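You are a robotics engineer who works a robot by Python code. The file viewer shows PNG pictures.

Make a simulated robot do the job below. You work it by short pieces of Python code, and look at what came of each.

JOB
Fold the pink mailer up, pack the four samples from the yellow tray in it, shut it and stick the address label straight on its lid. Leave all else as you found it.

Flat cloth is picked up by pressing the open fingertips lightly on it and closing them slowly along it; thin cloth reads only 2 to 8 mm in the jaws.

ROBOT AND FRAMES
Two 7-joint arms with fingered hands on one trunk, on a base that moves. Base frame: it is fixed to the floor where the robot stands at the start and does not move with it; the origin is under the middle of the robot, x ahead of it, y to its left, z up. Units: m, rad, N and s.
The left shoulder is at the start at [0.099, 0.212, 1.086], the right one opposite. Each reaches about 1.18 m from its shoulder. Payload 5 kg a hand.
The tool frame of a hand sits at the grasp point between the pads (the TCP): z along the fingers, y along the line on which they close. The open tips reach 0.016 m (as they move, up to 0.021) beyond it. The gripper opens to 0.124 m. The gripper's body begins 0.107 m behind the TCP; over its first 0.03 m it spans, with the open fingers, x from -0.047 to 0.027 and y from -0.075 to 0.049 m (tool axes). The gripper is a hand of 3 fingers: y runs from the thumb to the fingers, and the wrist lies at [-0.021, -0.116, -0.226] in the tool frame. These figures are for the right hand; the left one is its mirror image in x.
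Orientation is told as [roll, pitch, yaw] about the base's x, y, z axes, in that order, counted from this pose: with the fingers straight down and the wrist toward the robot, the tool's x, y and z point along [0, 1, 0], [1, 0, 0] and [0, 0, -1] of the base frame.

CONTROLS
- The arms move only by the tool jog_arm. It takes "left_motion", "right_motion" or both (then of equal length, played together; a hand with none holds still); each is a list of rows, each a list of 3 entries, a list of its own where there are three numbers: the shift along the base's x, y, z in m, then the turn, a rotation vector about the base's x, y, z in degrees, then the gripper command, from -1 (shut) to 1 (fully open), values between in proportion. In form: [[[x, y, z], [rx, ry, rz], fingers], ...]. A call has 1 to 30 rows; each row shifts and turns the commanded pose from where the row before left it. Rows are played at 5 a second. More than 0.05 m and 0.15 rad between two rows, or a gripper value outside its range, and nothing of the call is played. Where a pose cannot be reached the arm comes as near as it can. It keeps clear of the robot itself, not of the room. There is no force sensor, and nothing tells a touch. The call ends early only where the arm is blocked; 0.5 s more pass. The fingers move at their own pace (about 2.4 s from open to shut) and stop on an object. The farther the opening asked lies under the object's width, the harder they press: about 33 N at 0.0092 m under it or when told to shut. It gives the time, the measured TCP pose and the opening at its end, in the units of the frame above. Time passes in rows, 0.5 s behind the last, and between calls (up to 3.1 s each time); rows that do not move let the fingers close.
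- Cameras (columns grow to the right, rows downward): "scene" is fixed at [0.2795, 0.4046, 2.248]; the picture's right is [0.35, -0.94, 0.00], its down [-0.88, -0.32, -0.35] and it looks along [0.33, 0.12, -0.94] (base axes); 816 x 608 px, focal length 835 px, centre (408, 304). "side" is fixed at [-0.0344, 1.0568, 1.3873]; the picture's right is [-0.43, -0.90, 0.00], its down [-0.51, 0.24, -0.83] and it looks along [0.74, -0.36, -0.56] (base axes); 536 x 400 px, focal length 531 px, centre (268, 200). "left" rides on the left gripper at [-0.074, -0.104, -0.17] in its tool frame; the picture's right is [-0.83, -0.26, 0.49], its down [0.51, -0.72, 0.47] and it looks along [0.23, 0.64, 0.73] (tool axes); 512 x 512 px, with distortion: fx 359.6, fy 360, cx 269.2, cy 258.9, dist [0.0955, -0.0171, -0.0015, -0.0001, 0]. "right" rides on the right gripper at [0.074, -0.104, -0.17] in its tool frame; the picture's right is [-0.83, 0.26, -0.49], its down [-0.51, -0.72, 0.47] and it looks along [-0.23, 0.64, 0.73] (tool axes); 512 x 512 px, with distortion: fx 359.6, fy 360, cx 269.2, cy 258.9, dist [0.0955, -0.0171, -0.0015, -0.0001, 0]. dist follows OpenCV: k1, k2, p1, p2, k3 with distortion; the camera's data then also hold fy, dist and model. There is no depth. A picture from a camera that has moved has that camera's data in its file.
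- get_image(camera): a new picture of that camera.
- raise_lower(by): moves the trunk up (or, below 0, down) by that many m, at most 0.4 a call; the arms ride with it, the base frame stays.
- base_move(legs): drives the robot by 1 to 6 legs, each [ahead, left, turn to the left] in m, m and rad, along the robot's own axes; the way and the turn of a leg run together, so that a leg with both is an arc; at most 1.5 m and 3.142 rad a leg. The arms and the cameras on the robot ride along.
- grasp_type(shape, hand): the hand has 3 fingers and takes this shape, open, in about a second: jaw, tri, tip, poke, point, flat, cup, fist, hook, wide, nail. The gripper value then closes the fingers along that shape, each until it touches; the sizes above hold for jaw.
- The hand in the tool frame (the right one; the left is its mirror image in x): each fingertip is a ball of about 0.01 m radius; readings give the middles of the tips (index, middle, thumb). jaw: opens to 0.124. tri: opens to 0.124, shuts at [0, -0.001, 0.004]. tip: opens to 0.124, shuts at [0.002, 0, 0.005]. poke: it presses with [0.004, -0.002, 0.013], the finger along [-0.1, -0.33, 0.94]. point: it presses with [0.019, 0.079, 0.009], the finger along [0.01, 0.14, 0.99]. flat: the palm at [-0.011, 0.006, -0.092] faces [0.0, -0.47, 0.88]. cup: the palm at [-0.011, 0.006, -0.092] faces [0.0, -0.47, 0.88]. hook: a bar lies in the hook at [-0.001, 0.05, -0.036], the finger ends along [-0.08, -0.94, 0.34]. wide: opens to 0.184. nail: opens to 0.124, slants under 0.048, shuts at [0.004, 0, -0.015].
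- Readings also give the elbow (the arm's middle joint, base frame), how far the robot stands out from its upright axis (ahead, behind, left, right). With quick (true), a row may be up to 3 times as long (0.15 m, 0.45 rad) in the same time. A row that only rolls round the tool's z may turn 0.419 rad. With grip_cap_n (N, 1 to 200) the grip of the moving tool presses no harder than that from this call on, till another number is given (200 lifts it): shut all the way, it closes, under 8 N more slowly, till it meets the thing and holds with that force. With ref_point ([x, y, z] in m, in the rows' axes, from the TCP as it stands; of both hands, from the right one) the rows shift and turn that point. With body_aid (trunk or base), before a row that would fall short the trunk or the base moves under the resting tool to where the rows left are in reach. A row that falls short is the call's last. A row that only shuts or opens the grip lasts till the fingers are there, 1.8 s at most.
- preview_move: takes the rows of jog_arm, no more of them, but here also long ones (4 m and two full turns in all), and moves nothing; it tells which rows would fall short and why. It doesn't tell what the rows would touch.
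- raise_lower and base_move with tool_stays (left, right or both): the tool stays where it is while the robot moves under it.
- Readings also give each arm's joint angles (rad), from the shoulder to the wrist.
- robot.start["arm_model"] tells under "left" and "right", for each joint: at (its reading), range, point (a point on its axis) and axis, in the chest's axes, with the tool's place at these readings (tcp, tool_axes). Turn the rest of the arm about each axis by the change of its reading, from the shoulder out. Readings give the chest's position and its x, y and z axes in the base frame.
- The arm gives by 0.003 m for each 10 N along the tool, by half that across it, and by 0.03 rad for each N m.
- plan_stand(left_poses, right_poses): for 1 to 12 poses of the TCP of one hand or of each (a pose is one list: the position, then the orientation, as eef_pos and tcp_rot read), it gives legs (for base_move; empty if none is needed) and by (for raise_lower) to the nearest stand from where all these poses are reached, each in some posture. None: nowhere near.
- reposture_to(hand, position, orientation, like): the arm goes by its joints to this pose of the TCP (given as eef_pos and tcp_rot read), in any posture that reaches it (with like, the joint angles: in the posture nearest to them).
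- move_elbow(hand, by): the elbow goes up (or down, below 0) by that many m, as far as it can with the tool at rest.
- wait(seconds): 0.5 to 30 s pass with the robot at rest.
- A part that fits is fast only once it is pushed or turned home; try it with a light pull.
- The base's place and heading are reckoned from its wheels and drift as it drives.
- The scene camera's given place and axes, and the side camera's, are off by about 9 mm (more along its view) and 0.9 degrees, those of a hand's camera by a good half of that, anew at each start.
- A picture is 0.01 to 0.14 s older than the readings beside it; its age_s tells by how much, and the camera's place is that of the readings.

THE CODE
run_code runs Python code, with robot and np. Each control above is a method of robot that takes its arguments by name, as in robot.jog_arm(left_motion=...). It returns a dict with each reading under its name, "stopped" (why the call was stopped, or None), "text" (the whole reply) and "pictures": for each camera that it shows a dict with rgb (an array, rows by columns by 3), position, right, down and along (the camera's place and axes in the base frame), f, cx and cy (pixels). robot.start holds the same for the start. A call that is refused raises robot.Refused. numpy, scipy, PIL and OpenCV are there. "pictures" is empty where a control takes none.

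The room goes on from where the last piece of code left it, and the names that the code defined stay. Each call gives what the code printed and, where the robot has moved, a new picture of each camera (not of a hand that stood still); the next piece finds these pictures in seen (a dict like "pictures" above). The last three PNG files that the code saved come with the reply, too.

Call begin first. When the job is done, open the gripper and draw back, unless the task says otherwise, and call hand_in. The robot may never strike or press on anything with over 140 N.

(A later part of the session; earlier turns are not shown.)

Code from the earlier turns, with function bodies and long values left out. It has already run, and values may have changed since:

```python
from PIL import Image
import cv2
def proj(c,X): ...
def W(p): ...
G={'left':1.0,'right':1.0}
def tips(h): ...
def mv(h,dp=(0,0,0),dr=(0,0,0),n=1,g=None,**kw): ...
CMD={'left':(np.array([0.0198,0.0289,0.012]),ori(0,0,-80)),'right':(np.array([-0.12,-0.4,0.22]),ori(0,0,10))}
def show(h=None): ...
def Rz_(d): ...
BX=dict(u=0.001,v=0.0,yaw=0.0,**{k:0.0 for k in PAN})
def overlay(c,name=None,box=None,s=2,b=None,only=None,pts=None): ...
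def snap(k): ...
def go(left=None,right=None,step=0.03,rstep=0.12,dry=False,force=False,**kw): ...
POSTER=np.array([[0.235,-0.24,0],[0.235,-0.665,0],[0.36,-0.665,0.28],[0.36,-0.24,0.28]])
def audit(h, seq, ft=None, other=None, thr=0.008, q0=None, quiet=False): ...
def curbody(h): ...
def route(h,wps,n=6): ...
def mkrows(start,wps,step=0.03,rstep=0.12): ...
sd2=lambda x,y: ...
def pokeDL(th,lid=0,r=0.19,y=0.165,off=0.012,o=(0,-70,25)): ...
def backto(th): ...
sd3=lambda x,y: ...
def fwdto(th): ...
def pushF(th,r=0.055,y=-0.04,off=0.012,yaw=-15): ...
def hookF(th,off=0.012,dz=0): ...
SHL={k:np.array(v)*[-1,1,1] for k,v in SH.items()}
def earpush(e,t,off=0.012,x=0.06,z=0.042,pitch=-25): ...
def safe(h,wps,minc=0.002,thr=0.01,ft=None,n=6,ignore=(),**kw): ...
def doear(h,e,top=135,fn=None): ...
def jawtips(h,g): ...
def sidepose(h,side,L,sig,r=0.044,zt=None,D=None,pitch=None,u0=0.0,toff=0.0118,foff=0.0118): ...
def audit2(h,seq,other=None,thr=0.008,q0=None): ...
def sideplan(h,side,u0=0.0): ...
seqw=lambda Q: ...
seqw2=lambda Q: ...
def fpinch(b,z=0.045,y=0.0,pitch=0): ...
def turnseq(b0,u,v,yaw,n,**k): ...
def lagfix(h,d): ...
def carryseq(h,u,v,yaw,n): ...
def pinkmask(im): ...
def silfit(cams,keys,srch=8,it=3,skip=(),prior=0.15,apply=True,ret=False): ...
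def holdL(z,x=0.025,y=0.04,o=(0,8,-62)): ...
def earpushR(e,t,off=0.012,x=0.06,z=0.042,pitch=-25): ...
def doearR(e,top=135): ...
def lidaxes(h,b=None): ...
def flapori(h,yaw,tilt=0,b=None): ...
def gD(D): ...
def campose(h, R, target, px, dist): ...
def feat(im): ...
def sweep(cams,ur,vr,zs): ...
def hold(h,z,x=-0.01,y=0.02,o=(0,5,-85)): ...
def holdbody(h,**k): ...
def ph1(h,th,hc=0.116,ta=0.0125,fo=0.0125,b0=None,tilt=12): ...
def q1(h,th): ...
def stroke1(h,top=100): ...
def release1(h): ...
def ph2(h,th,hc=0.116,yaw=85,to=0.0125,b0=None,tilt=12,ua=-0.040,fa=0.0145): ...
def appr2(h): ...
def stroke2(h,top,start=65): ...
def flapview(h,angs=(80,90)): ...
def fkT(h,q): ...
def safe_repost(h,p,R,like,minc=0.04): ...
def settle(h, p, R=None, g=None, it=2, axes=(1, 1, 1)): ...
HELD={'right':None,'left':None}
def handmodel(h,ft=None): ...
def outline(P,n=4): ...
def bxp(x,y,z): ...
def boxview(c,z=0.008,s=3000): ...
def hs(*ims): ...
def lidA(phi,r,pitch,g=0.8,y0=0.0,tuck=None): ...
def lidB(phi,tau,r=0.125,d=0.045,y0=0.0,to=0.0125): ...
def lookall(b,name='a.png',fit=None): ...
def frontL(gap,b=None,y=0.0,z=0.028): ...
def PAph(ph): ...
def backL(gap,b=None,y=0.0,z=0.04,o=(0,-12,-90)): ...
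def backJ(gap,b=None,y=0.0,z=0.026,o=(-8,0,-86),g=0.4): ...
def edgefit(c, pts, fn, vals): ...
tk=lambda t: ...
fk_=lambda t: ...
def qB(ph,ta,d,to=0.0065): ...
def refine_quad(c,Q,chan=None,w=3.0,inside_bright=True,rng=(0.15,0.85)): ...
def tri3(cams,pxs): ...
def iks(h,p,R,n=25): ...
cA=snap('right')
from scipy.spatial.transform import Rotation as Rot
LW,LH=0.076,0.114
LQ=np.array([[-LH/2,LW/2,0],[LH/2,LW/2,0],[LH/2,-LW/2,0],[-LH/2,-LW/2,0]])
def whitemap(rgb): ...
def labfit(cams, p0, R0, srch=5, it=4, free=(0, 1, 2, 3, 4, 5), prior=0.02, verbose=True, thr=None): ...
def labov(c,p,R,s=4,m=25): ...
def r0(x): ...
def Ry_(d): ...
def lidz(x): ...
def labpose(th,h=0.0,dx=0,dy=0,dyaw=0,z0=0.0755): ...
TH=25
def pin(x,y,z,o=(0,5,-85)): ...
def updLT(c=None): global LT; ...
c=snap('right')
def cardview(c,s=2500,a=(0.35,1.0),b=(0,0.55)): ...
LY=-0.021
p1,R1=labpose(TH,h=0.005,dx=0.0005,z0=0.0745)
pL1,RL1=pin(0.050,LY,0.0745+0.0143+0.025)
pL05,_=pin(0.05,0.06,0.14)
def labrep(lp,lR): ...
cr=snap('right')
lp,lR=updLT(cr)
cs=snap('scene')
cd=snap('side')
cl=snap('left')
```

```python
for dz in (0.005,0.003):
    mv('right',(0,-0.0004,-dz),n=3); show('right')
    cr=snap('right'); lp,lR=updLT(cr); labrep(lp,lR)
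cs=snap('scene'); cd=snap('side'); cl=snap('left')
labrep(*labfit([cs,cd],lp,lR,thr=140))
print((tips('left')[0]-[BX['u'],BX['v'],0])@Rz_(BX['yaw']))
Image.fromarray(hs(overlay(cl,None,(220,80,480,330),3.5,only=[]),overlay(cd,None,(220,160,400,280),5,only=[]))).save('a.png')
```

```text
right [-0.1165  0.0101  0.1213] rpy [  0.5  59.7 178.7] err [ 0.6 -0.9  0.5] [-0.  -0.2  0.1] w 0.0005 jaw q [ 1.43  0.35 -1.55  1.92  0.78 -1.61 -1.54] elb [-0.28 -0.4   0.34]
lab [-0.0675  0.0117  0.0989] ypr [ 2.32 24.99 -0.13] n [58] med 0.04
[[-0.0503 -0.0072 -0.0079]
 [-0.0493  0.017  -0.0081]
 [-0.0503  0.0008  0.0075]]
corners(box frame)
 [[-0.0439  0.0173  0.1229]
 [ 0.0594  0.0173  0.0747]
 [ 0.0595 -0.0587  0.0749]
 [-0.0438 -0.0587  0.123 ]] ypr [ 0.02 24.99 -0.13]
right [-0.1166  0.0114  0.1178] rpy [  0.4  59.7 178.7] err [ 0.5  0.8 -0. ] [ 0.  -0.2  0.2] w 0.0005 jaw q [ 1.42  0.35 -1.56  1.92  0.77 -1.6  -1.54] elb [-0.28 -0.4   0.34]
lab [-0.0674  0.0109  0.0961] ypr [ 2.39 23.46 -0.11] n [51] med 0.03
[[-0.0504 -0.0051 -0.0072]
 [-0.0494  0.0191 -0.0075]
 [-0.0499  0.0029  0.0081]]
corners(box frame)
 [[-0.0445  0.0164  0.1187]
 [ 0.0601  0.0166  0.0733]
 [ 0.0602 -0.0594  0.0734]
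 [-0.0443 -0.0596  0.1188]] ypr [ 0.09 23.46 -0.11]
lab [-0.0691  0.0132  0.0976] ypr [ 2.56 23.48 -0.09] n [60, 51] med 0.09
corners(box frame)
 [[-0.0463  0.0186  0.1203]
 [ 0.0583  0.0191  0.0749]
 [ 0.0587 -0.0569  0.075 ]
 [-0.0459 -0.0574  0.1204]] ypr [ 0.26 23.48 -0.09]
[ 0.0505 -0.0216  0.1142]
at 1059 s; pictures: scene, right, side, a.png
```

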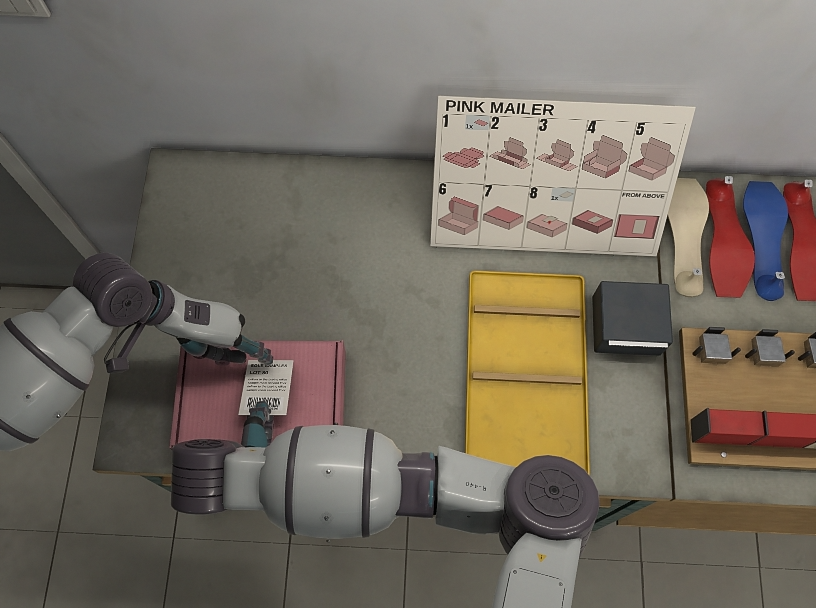

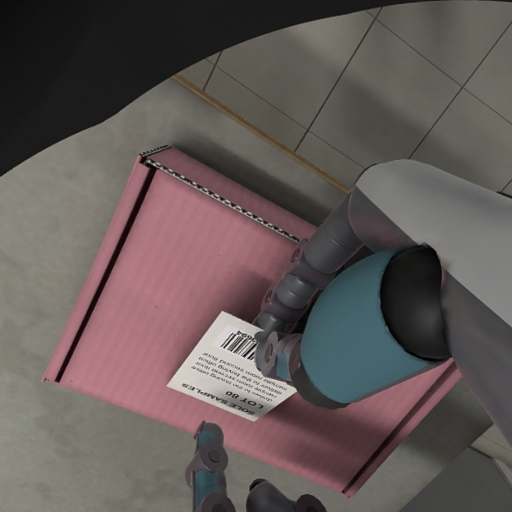

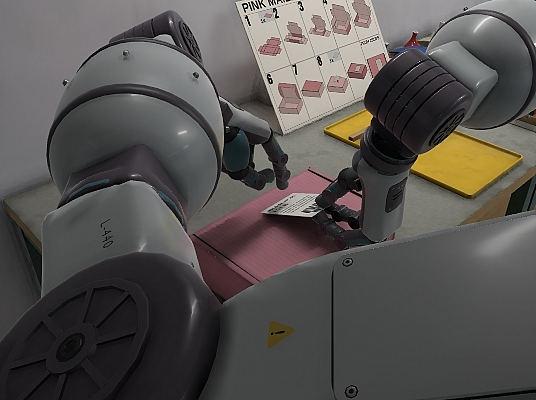

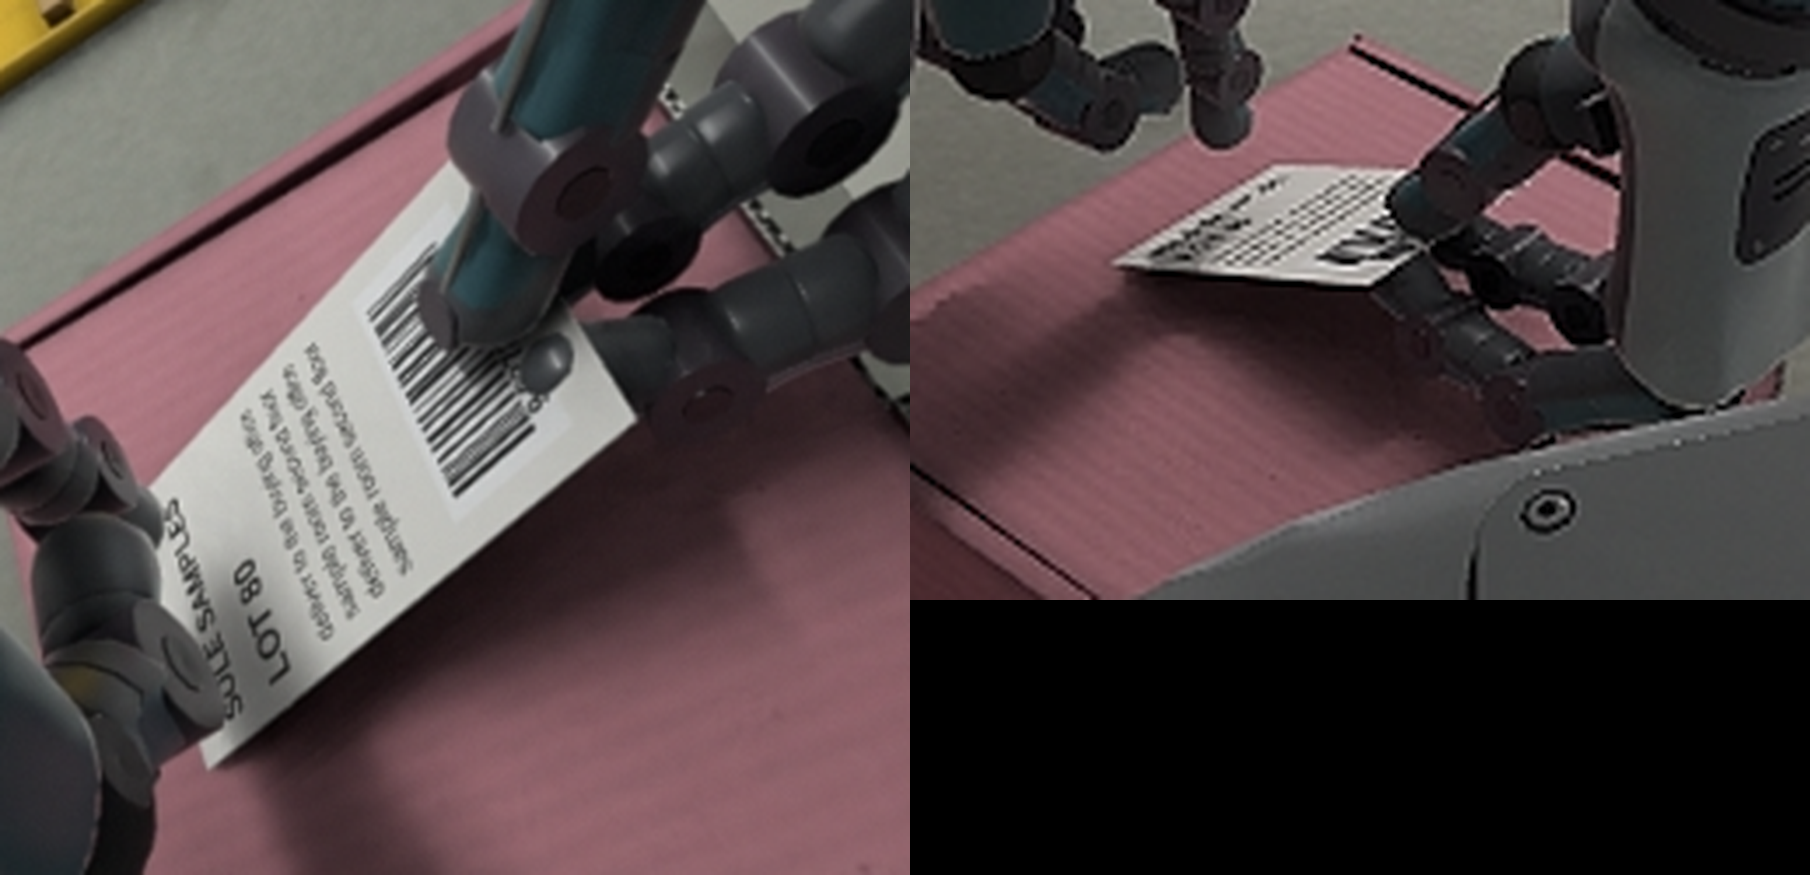

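```python
def ltip(): return ((tips('left')[0]-[BX['u'],BX['v'],0])@Rz_(BX['yaw'])).round(4)
pL,RL=pin(0.051,-0.0198,0.096); go(left=[(pL,RL,G['left'],4)]); print(ltip()); show('left')
pL,RL=pin(0.051,-0.0198,0.0875); go(left=[(pL,RL,G['left'],5)]); print(ltip()); show('left')
cr=snap('right'); lp,lR=updLT(cr); labrep(lp,lR)
cs=snap('scene'); cd=snap('side'); cl=snap('left')
labrep(*labfit([cs,cd],lp,lR,thr=140))
Image.fromarray(hs(overlay(cr,None,(140,290,320,470),5,only=[]),overlay(cd,None,(220,160,400,280),5,only=[]))).save('a.png')
```

```text
[ 0.0514 -0.0214  0.0954]
left [-0.0153  0.0928  0.1023] rpy [  0.1   4.8 -82.7] err [ 0.2 -0.1 -0.7] [-0.2 -0.1  0. ] w 0.0 point q [ 1.28  0.71 -1.11  1.48  1.57 -1.22 -0.86] elb [-0.38  0.43  0.33]
[ 0.0518 -0.021   0.0897]
left [-0.0149  0.0932  0.0964] rpy [  0.1   4.7 -82.7] err [0.6 0.2 1.9] [-0.3 -0.2 -0. ] w 0.0 point q [ 1.27  0.7  -1.11  1.46  1.57 -1.22 -0.87] elb [-0.38  0.43  0.33]
lab [-0.0673  0.011   0.0969] ypr [ 2.47 23.01 -0.21] n [39] med 0.04
[[-0.0502 -0.0051 -0.0073]
 [-0.0491  0.0191 -0.0076]
 [-0.0496  0.0028  0.008 ]]
corners(box frame)
 [[-0.0447  0.0164  0.1191]
 [ 0.0602  0.0167  0.0745]
 [ 0.0606 -0.0593  0.0747]
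 [-0.0444 -0.0596  0.1193]] ypr [ 0.17 23.01 -0.21]
lab [-0.0691  0.0132  0.0971] ypr [ 2.46 23.08 -0.23] n [55, 35] med 0.15
corners(box frame)
 [[-0.0463  0.0187  0.1193]
 [ 0.0585  0.019   0.0746]
 [ 0.0589 -0.057   0.0749]
 [-0.046  -0.0573  0.1196]] ypr [ 0.16 23.08 -0.23]
at 1061 s; pictures: scene, left, side, a.png
```

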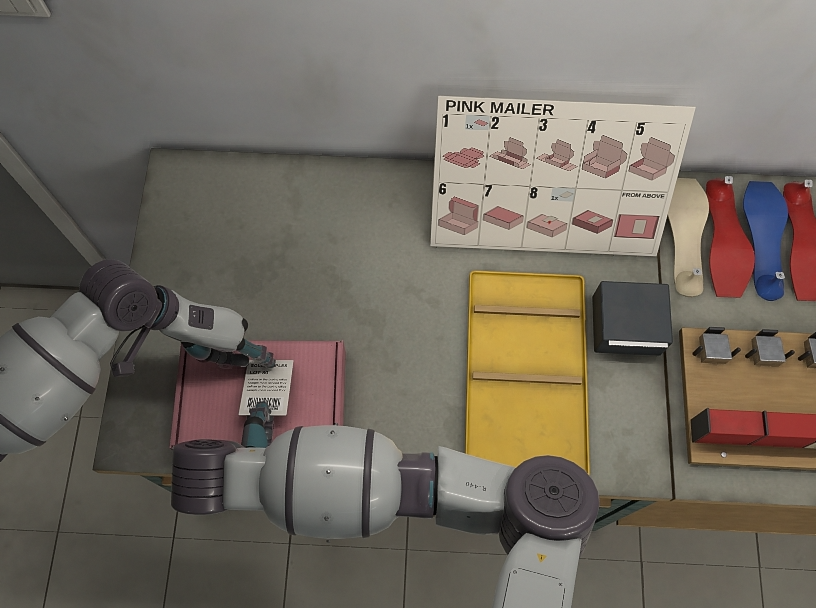

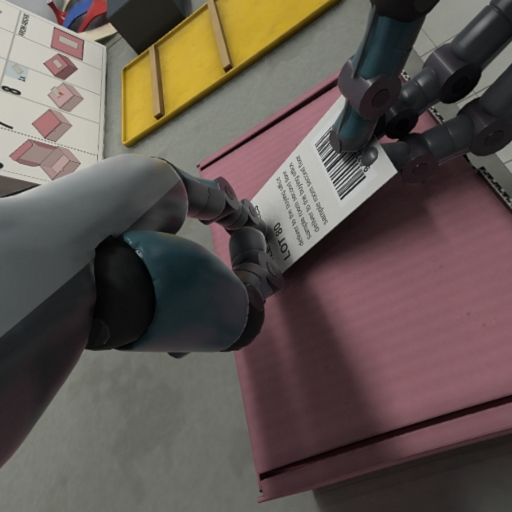

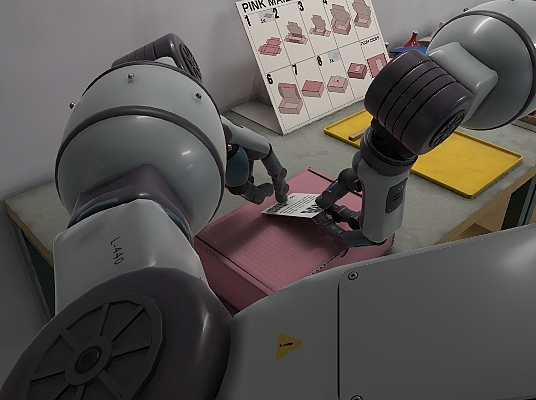

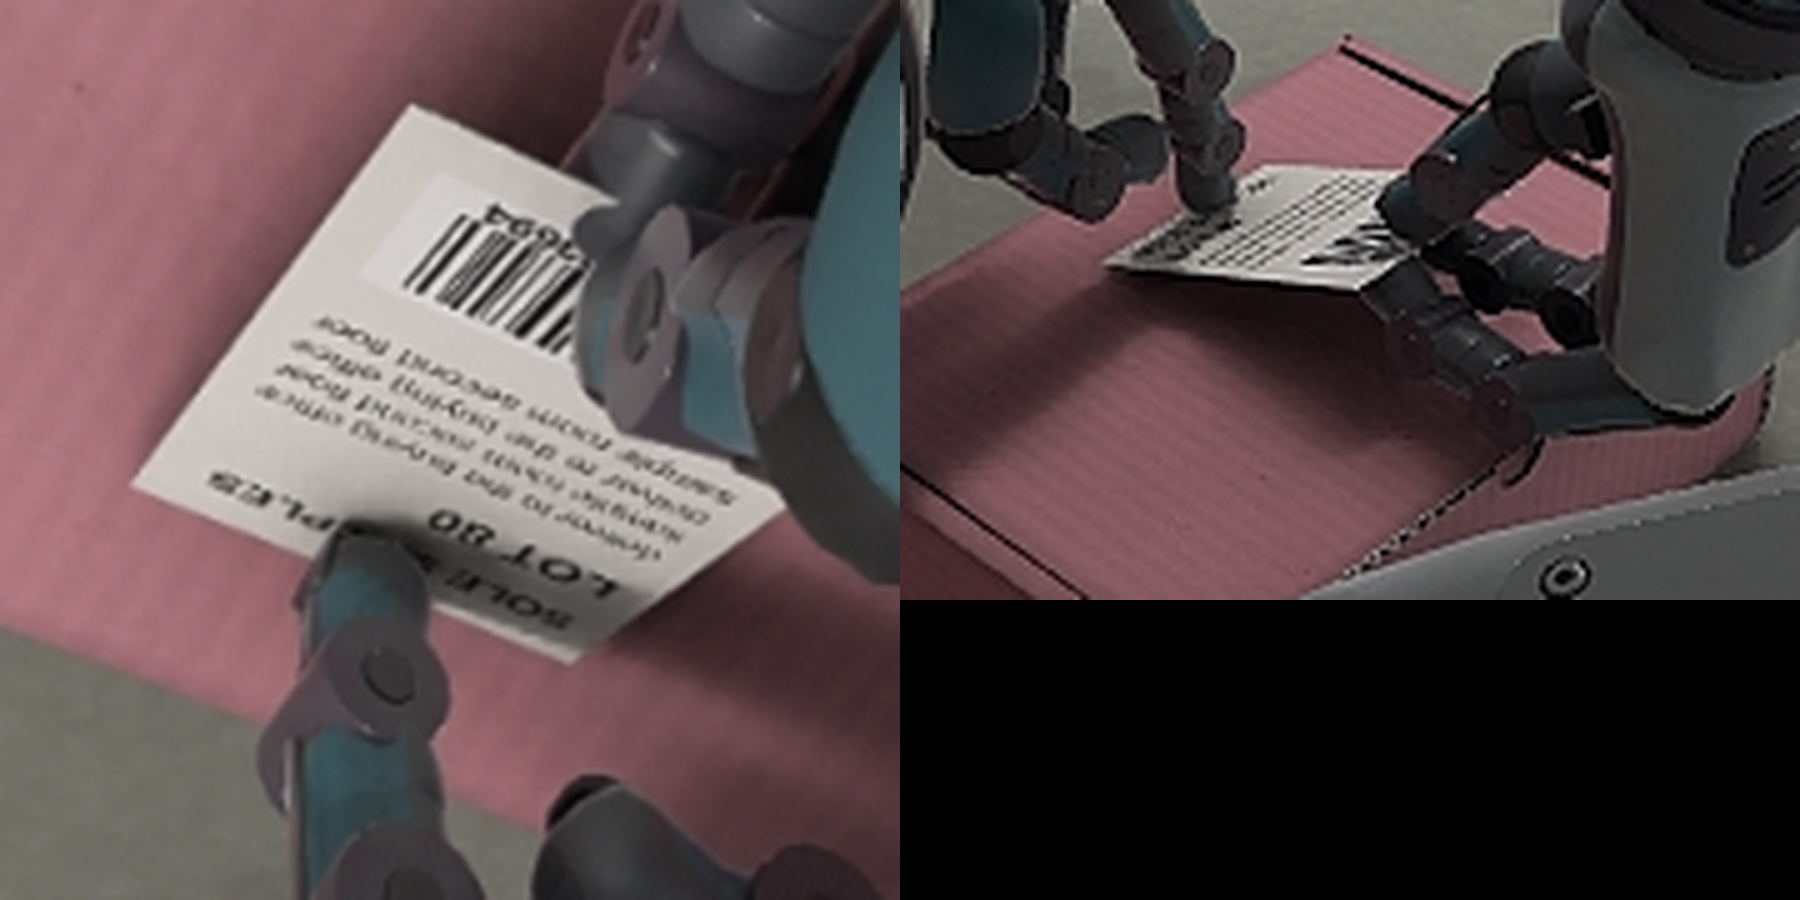

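```python
pL,RL=pin(0.051,-0.0198,0.085); go(left=[(pL,RL,G['left'],3)]); print(ltip()); show('left')
cr=snap('right'); lp,lR=updLT(cr); labrep(lp,lR)
p,R=CMD['right']
go(right=[(p+[0,0,0.002],R,-0.9,3),(p+[0,0,0.004],R,-0.8,4)]); show(); print(ltip())
cr=snap('right'); cs=snap('scene'); cd=snap('side'); cl=snap('left')
Image.fromarray(hs(overlay(cr,None,(140,280,320,460),5,only=[]),overlay(cl,None,(240,80,480,300),4,only=[]))).save('a.png')
Image.fromarray(hs(overlay(cs,None,(150,320,370,480),4,only=[]),overlay(cd,None,(220,160,400,280),5,only=[]))).save('b.png')
```

```text
[ 0.0513 -0.0204  0.0881]
left [-0.0157  0.0938  0.0944] rpy [  0.1   4.4 -82.5] err [-0.3  0.9  2.4] [-0.6 -0.2  0.2] w 0.0 point q [ 1.26  0.7  -1.1   1.46  1.57 -1.21 -0.88] elb [-0.38  0.43  0.33]
lab [-0.0672  0.011   0.0965] ypr [ 2.36 22.88 -0.07] n [37] med 0.03
[[-0.0506 -0.0052 -0.0071]
 [-0.0495  0.019  -0.0074]
 [-0.0503  0.0029  0.0084]]
corners(box frame)
 [[-0.0446  0.0165  0.1186]
 [ 0.0605  0.0166  0.0743]
 [ 0.0606 -0.0594  0.0744]
 [-0.0444 -0.0595  0.1187]] ypr [ 0.06 22.88 -0.07]
left [-0.0156  0.0933  0.0942] rpy [  0.1   4.2 -82.4] err [-0.1  0.3  2.2] [-0.8 -0.2  0.3] w 0.0 point q [ 1.26  0.7  -1.1   1.46  1.57 -1.21 -0.88] elb [-0.38  0.43  0.33]
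right [-0.1171  0.0124  0.1231] rpy [  0.4  59.7 178.7] err [0.  1.8 1.3] [ 0.  -0.2  0.2] w 0.0105 jaw q [ 1.43  0.35 -1.55  1.92  0.78 -1.61 -1.54] elb [-0.28 -0.4   0.34]
[ 0.0515 -0.021   0.0882]
at 1064 s; pictures: scene, right, side, a.png, b.png
```

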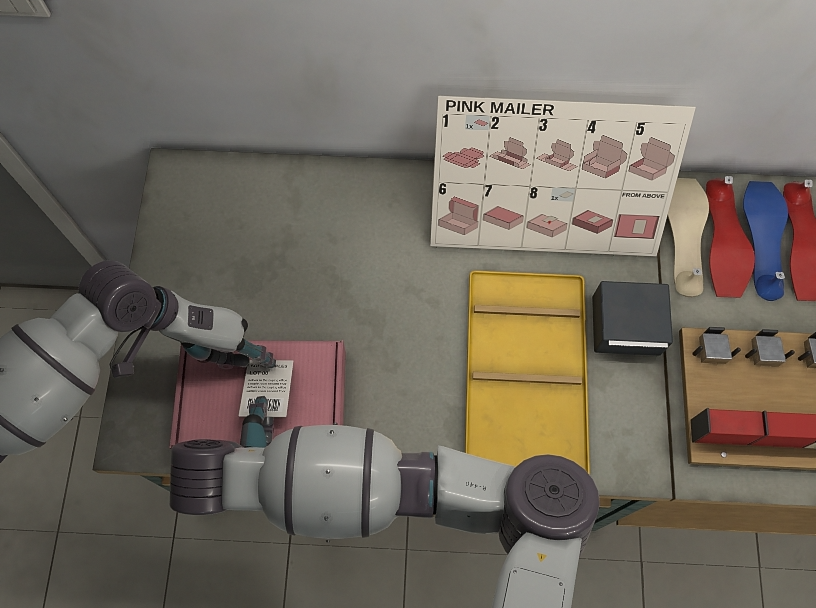

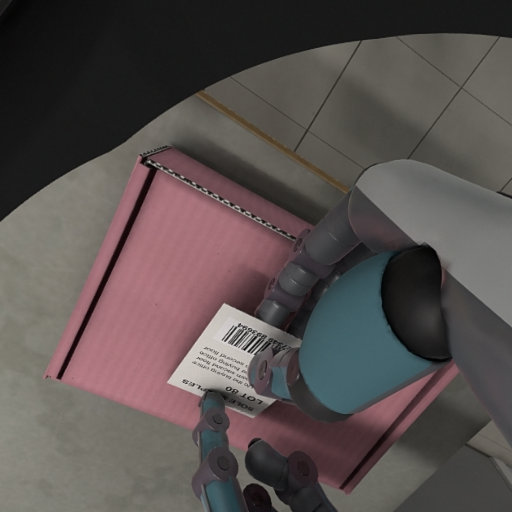

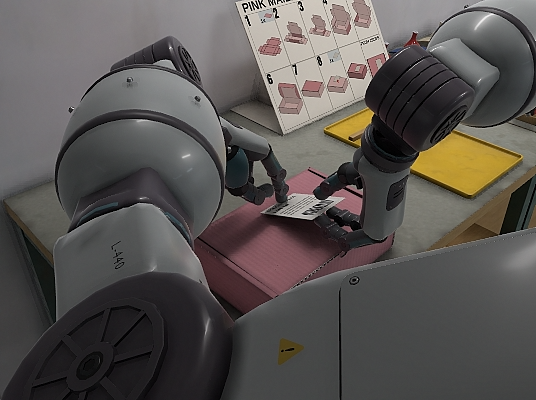

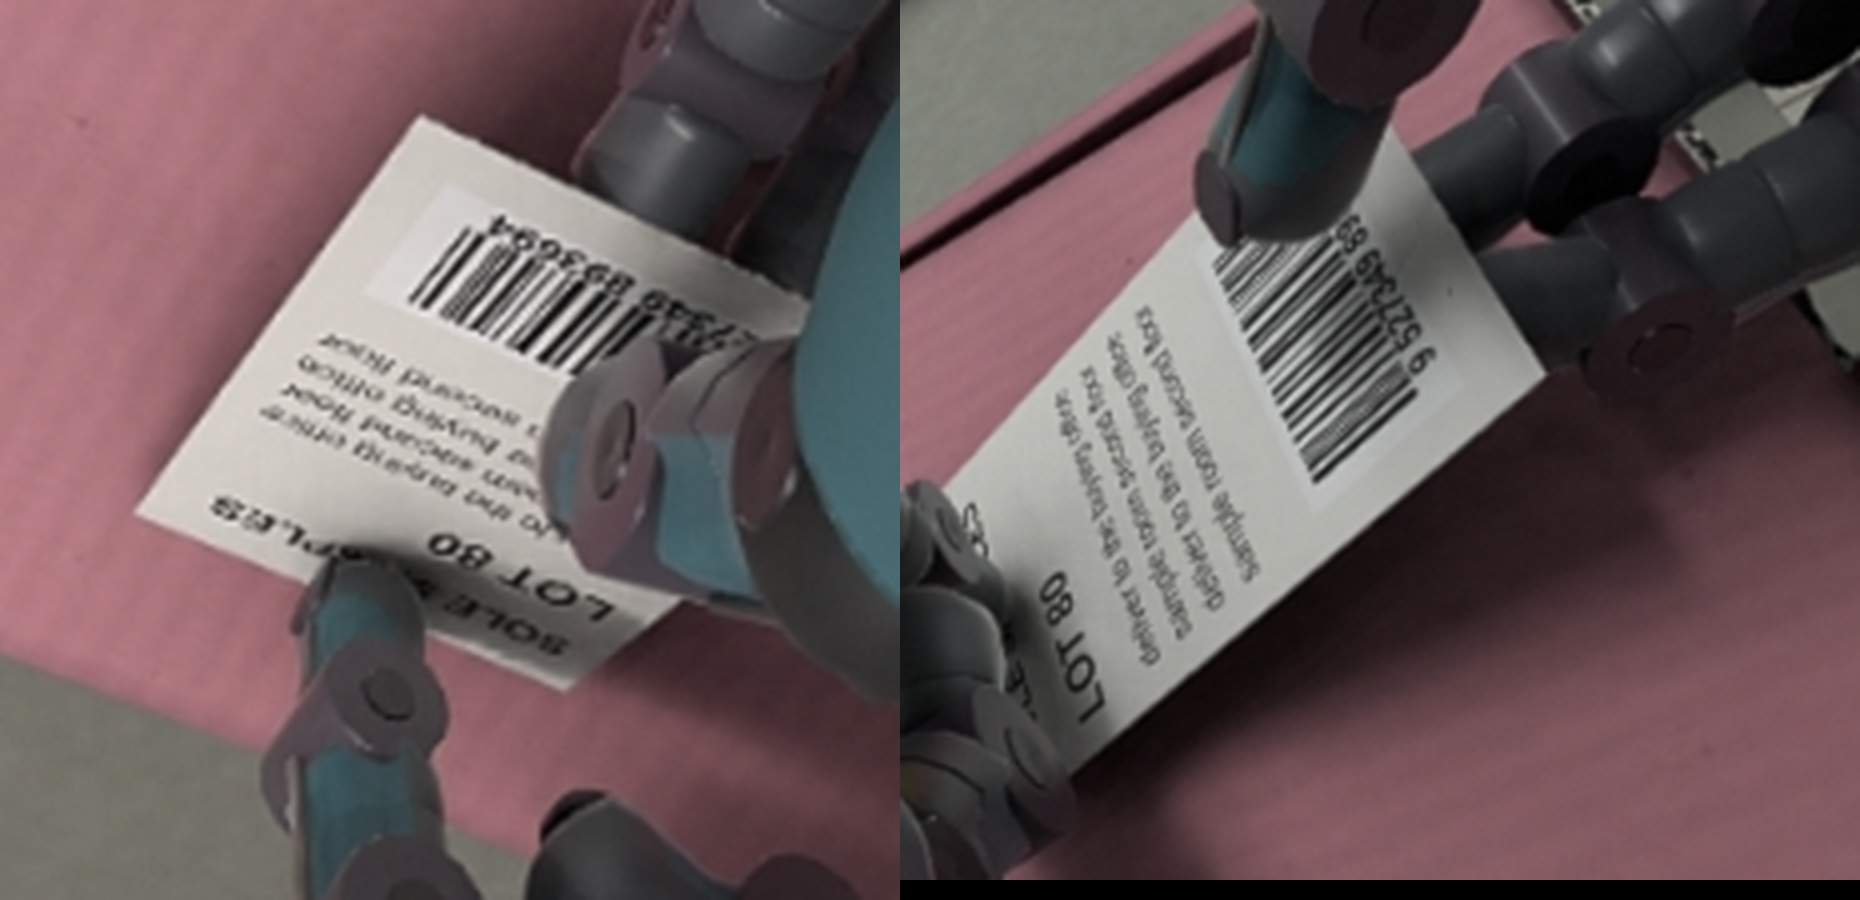

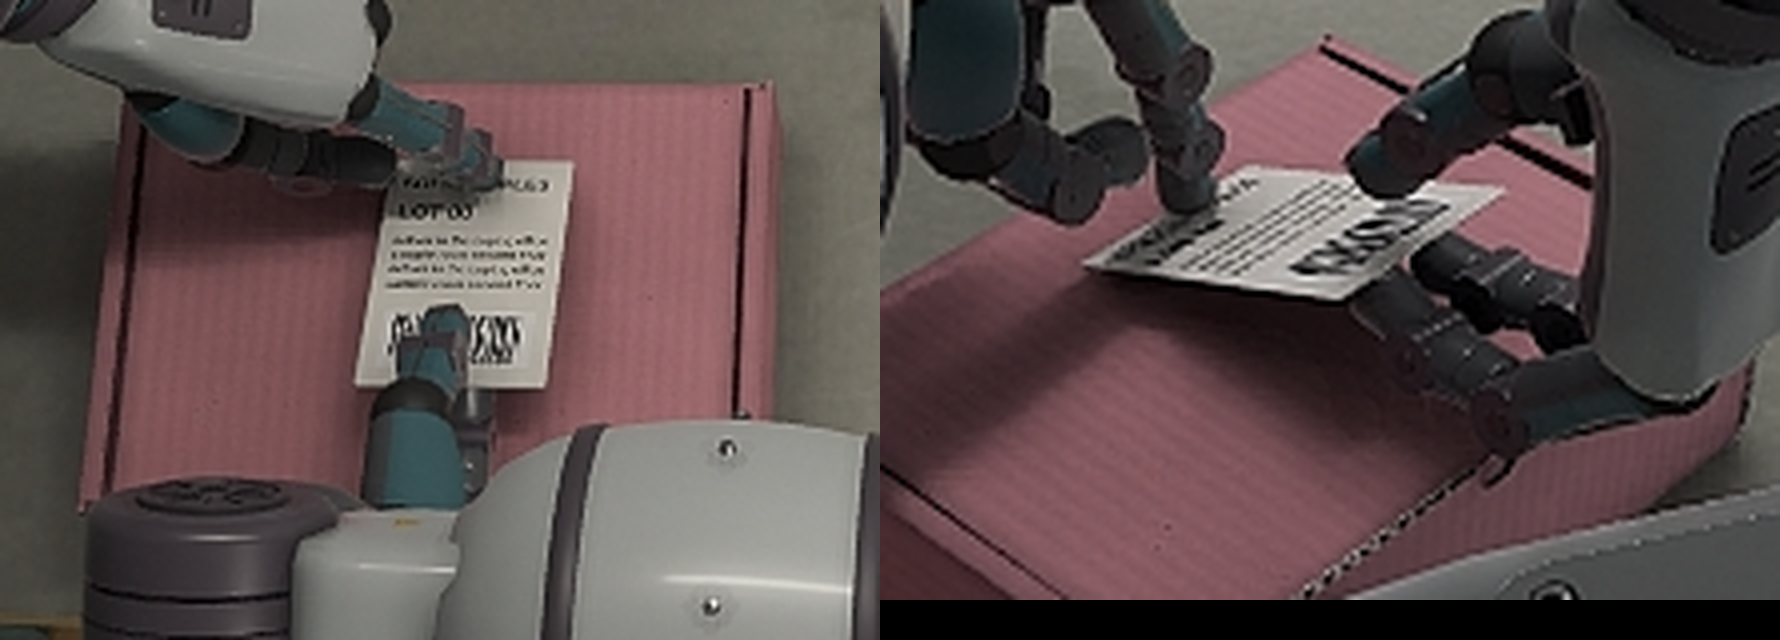

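```python
def labinit(th,x=0.0585,y=-0.019,z=0.0747,yaw=0):
    Rl=Rz_(BX['yaw']+yaw)@Ry_(th); return bxp(x,y,z)-Rl@np.array([LH/2,0,0]),Rl
labrep(*labfit([cr],*labinit(19.5,0.0605,-0.0213,0.0743),srch=7,thr=120))
labrep(*labfit([cs,cd],*labinit(19.5),thr=120))
ex=Rz_(BX['yaw'])[:,0]
pL,RL=pin(0.051,-0.0198,0.0843); p,R=CMD['right']
go(left=[(pL,RL,G['left'],4)],right=[(p-ex*0.006,R,-0.8,4)]); show(); print(ltip())
cr=snap('right'); cs=snap('scene'); cd=snap('side'); cl=snap('left')
labrep(*labfit([cr],*labinit(19.5,0.0605,-0.0213,0.0743),srch=7,thr=120))
labrep(*labfit([cs,cd],*labinit(19.5),thr=120))
Image.fromarray(hs(overlay(cr,None,(140,280,320,460),5,only=[]),overlay(cl,None,(240,80,480,300),4,only=[]))).save('a.png')
```

```text
lab [-0.0676  0.012   0.0965] ypr [ 2.24 21.47 -0.01] n [50] med 0.03
corners(box frame)
 [[-0.0453  0.0176  0.1174]
 [ 0.0608  0.0175  0.0756]
 [ 0.0607 -0.0585  0.0756]
 [-0.0454 -0.0584  0.1174]] ypr [-0.06 21.47 -0.01]
lab [-0.0701  0.0134  0.0957] ypr [ 2.33 21.51 -0.04] n [60, 53] med 0.23
corners(box frame)
 [[-0.0478  0.0191  0.1165]
 [ 0.0582  0.0192  0.0748]
 [ 0.0583 -0.0568  0.0748]
 [-0.0478 -0.0569  0.1166]] ypr [ 0.03 21.51 -0.04]
left [-0.0152  0.093   0.0927] rpy [ -0.1   4.  -82.6] err [0.2 0.  1.4] [-1.1 -0.   0.1] w 0.1189 point q [ 1.26  0.7  -1.1   1.46  1.57 -1.21 -0.88] elb [-0.38  0.43  0.33]
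right [-0.1241  0.0112  0.1224] rpy [  0.4  59.7 178.7] err [-1.   0.9  0.6] [ 0.  -0.2  0.2] w 0.0106 jaw q [ 1.42  0.35 -1.56  1.94  0.78 -1.62 -1.53] elb [-0.28 -0.4   0.34]
[ 0.0506 -0.018   0.0874]
lab [-0.0686  0.0133  0.0951] ypr [ 2.2  20.84 -0.  ] n [49] med 0.04
corners(box frame)
 [[-0.0465  0.019   0.1153]
 [ 0.0601  0.0188  0.0748]
 [ 0.0599 -0.0572  0.0748]
 [-0.0466 -0.057   0.1153]] ypr [-0.1  20.84 -0.  ]
lab [-0.0708  0.0137  0.0951] ypr [ 2.2  21.11 -0.21] n [62, 54] med 0.21
corners(box frame)
 [[-0.0486  0.0195  0.1155]
 [ 0.0578  0.0193  0.0744]
 [ 0.0578 -0.0567  0.0747]
 [-0.0486 -0.0565  0.1157]] ypr [-0.1  21.11 -0.21]
at 1066 s; pictures: scene, right, left, side, a.png
```

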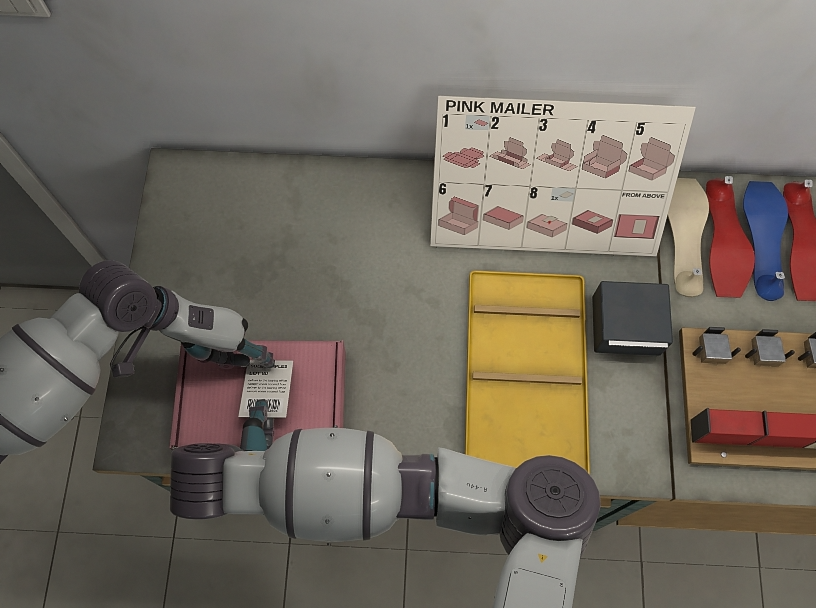

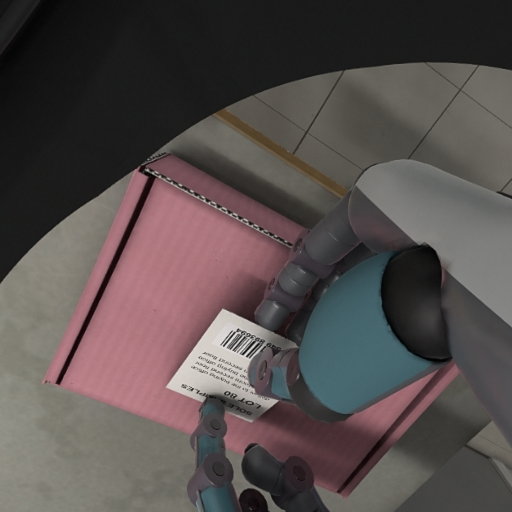

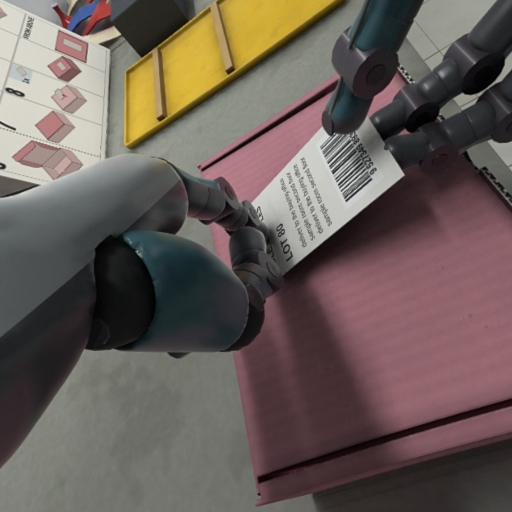

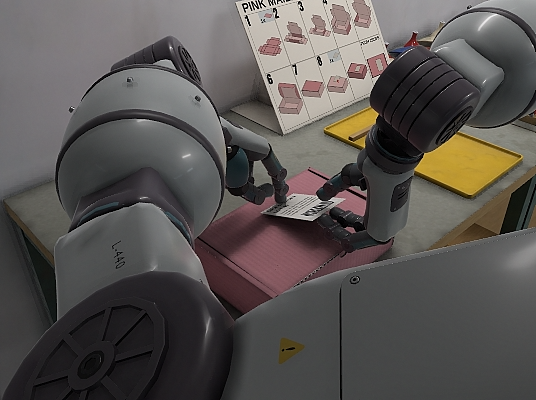

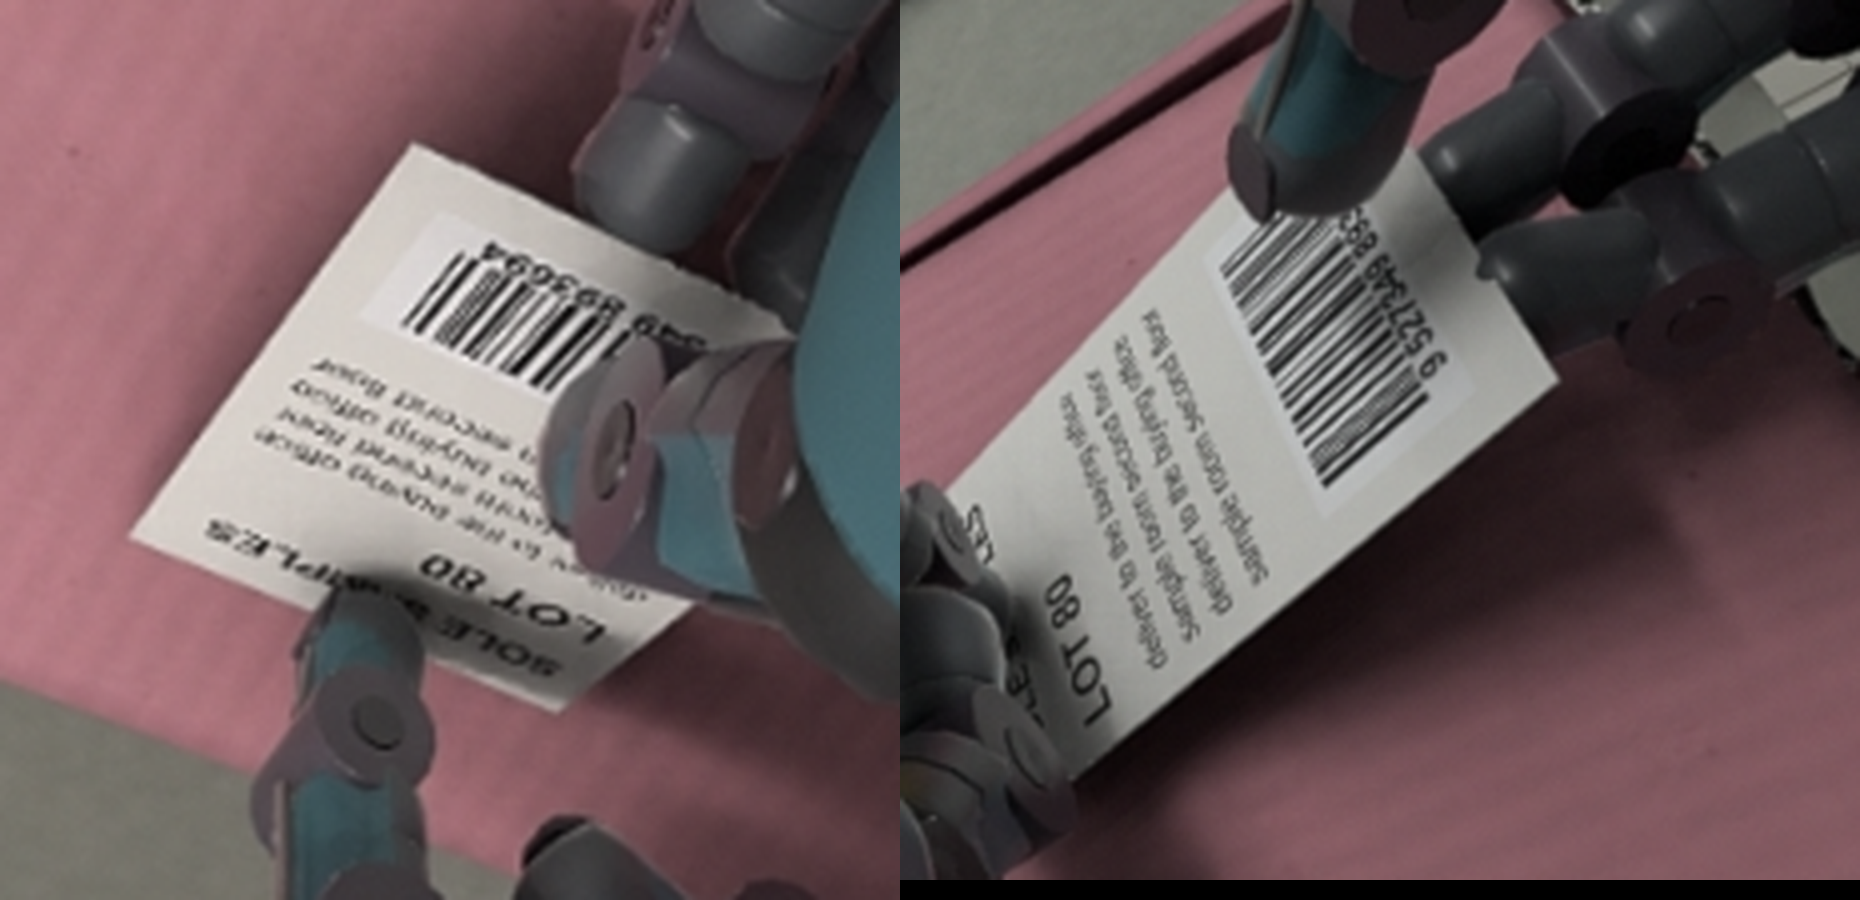

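```python
pL,RL=pin(0.051,-0.0198,0.0835); p,R=CMD['right']
go(left=[(pL,RL,G['left'],8)],right=[(p-ex*0.012,R,-0.8,4),(p-ex*0.035+[0,0,0.002],R,-0.8,4)]); show(); print(ltip())
cr=snap('right'); cs=snap('scene'); cd=snap('side'); cl=snap('left')
for cc in ([cr],[cs,cd],[cl]):
    try: labrep(*labfit(cc,*labinit(-0.8,0.058),srch=7,thr=100))
    except Exception as e: print(e)
Image.fromarray(hs(overlay(cs,None,(150,320,370,480),4,only=[]),overlay(cl,None,(240,80,480,300),4,only=[]))).save('a.png')
```

```text
left [-0.015   0.0939  0.0904] rpy [  0.2   4.9 -82.7] err [ 0.5  1.  -0.1] [-0.1 -0.2  0. ] w 0.1189 point q [ 1.28  0.7  -1.13  1.46  1.57 -1.2  -0.87] elb [-0.38  0.43  0.33]
right [-0.1561  0.0091  0.1244] rpy [  0.4  59.7 178.6] err [2.  0.1 0.6] [ 0.  -0.2  0.1] w 0.0102 jaw q [ 1.41  0.35 -1.56  2.02  0.76 -1.66 -1.47] elb [-0.28 -0.41  0.34]
[ 0.0513 -0.0185  0.0838]
lab [-0.0743  0.0132  0.0739] ypr [ 2.3 -0.8 -0. ] n [0] med 0.00
corners(box frame)
 [[-0.056   0.019   0.0731]
 [ 0.058   0.019   0.0747]
 [ 0.058  -0.057   0.0747]
 [-0.056  -0.057   0.0731]] ypr [-0.  -0.8 -0. ]
lab [-0.0776  0.0137  0.0735] ypr [ 1.61 -1.28  0.24] n [63, 58] med 0.09
corners(box frame)
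 [[-0.0588  0.0204  0.0724]
 [ 0.0552  0.019   0.075 ]
 [ 0.0543 -0.057   0.0746]
 [-0.0597 -0.0556  0.0721]] ypr [-0.69 -1.28  0.24]
lab [-0.0768  0.0124  0.0728] ypr [ 1.74 -1.41 -0.09] n [62] med 0.04
corners(box frame)
 [[-0.0581  0.0189  0.0713]
 [ 0.0559  0.0178  0.0741]
 [ 0.0552 -0.0582  0.0742]
 [-0.0588 -0.0571  0.0714]] ypr [-0.56 -1.41 -0.09]
at 1068 s; pictures: scene, right, left, side, a.png
```

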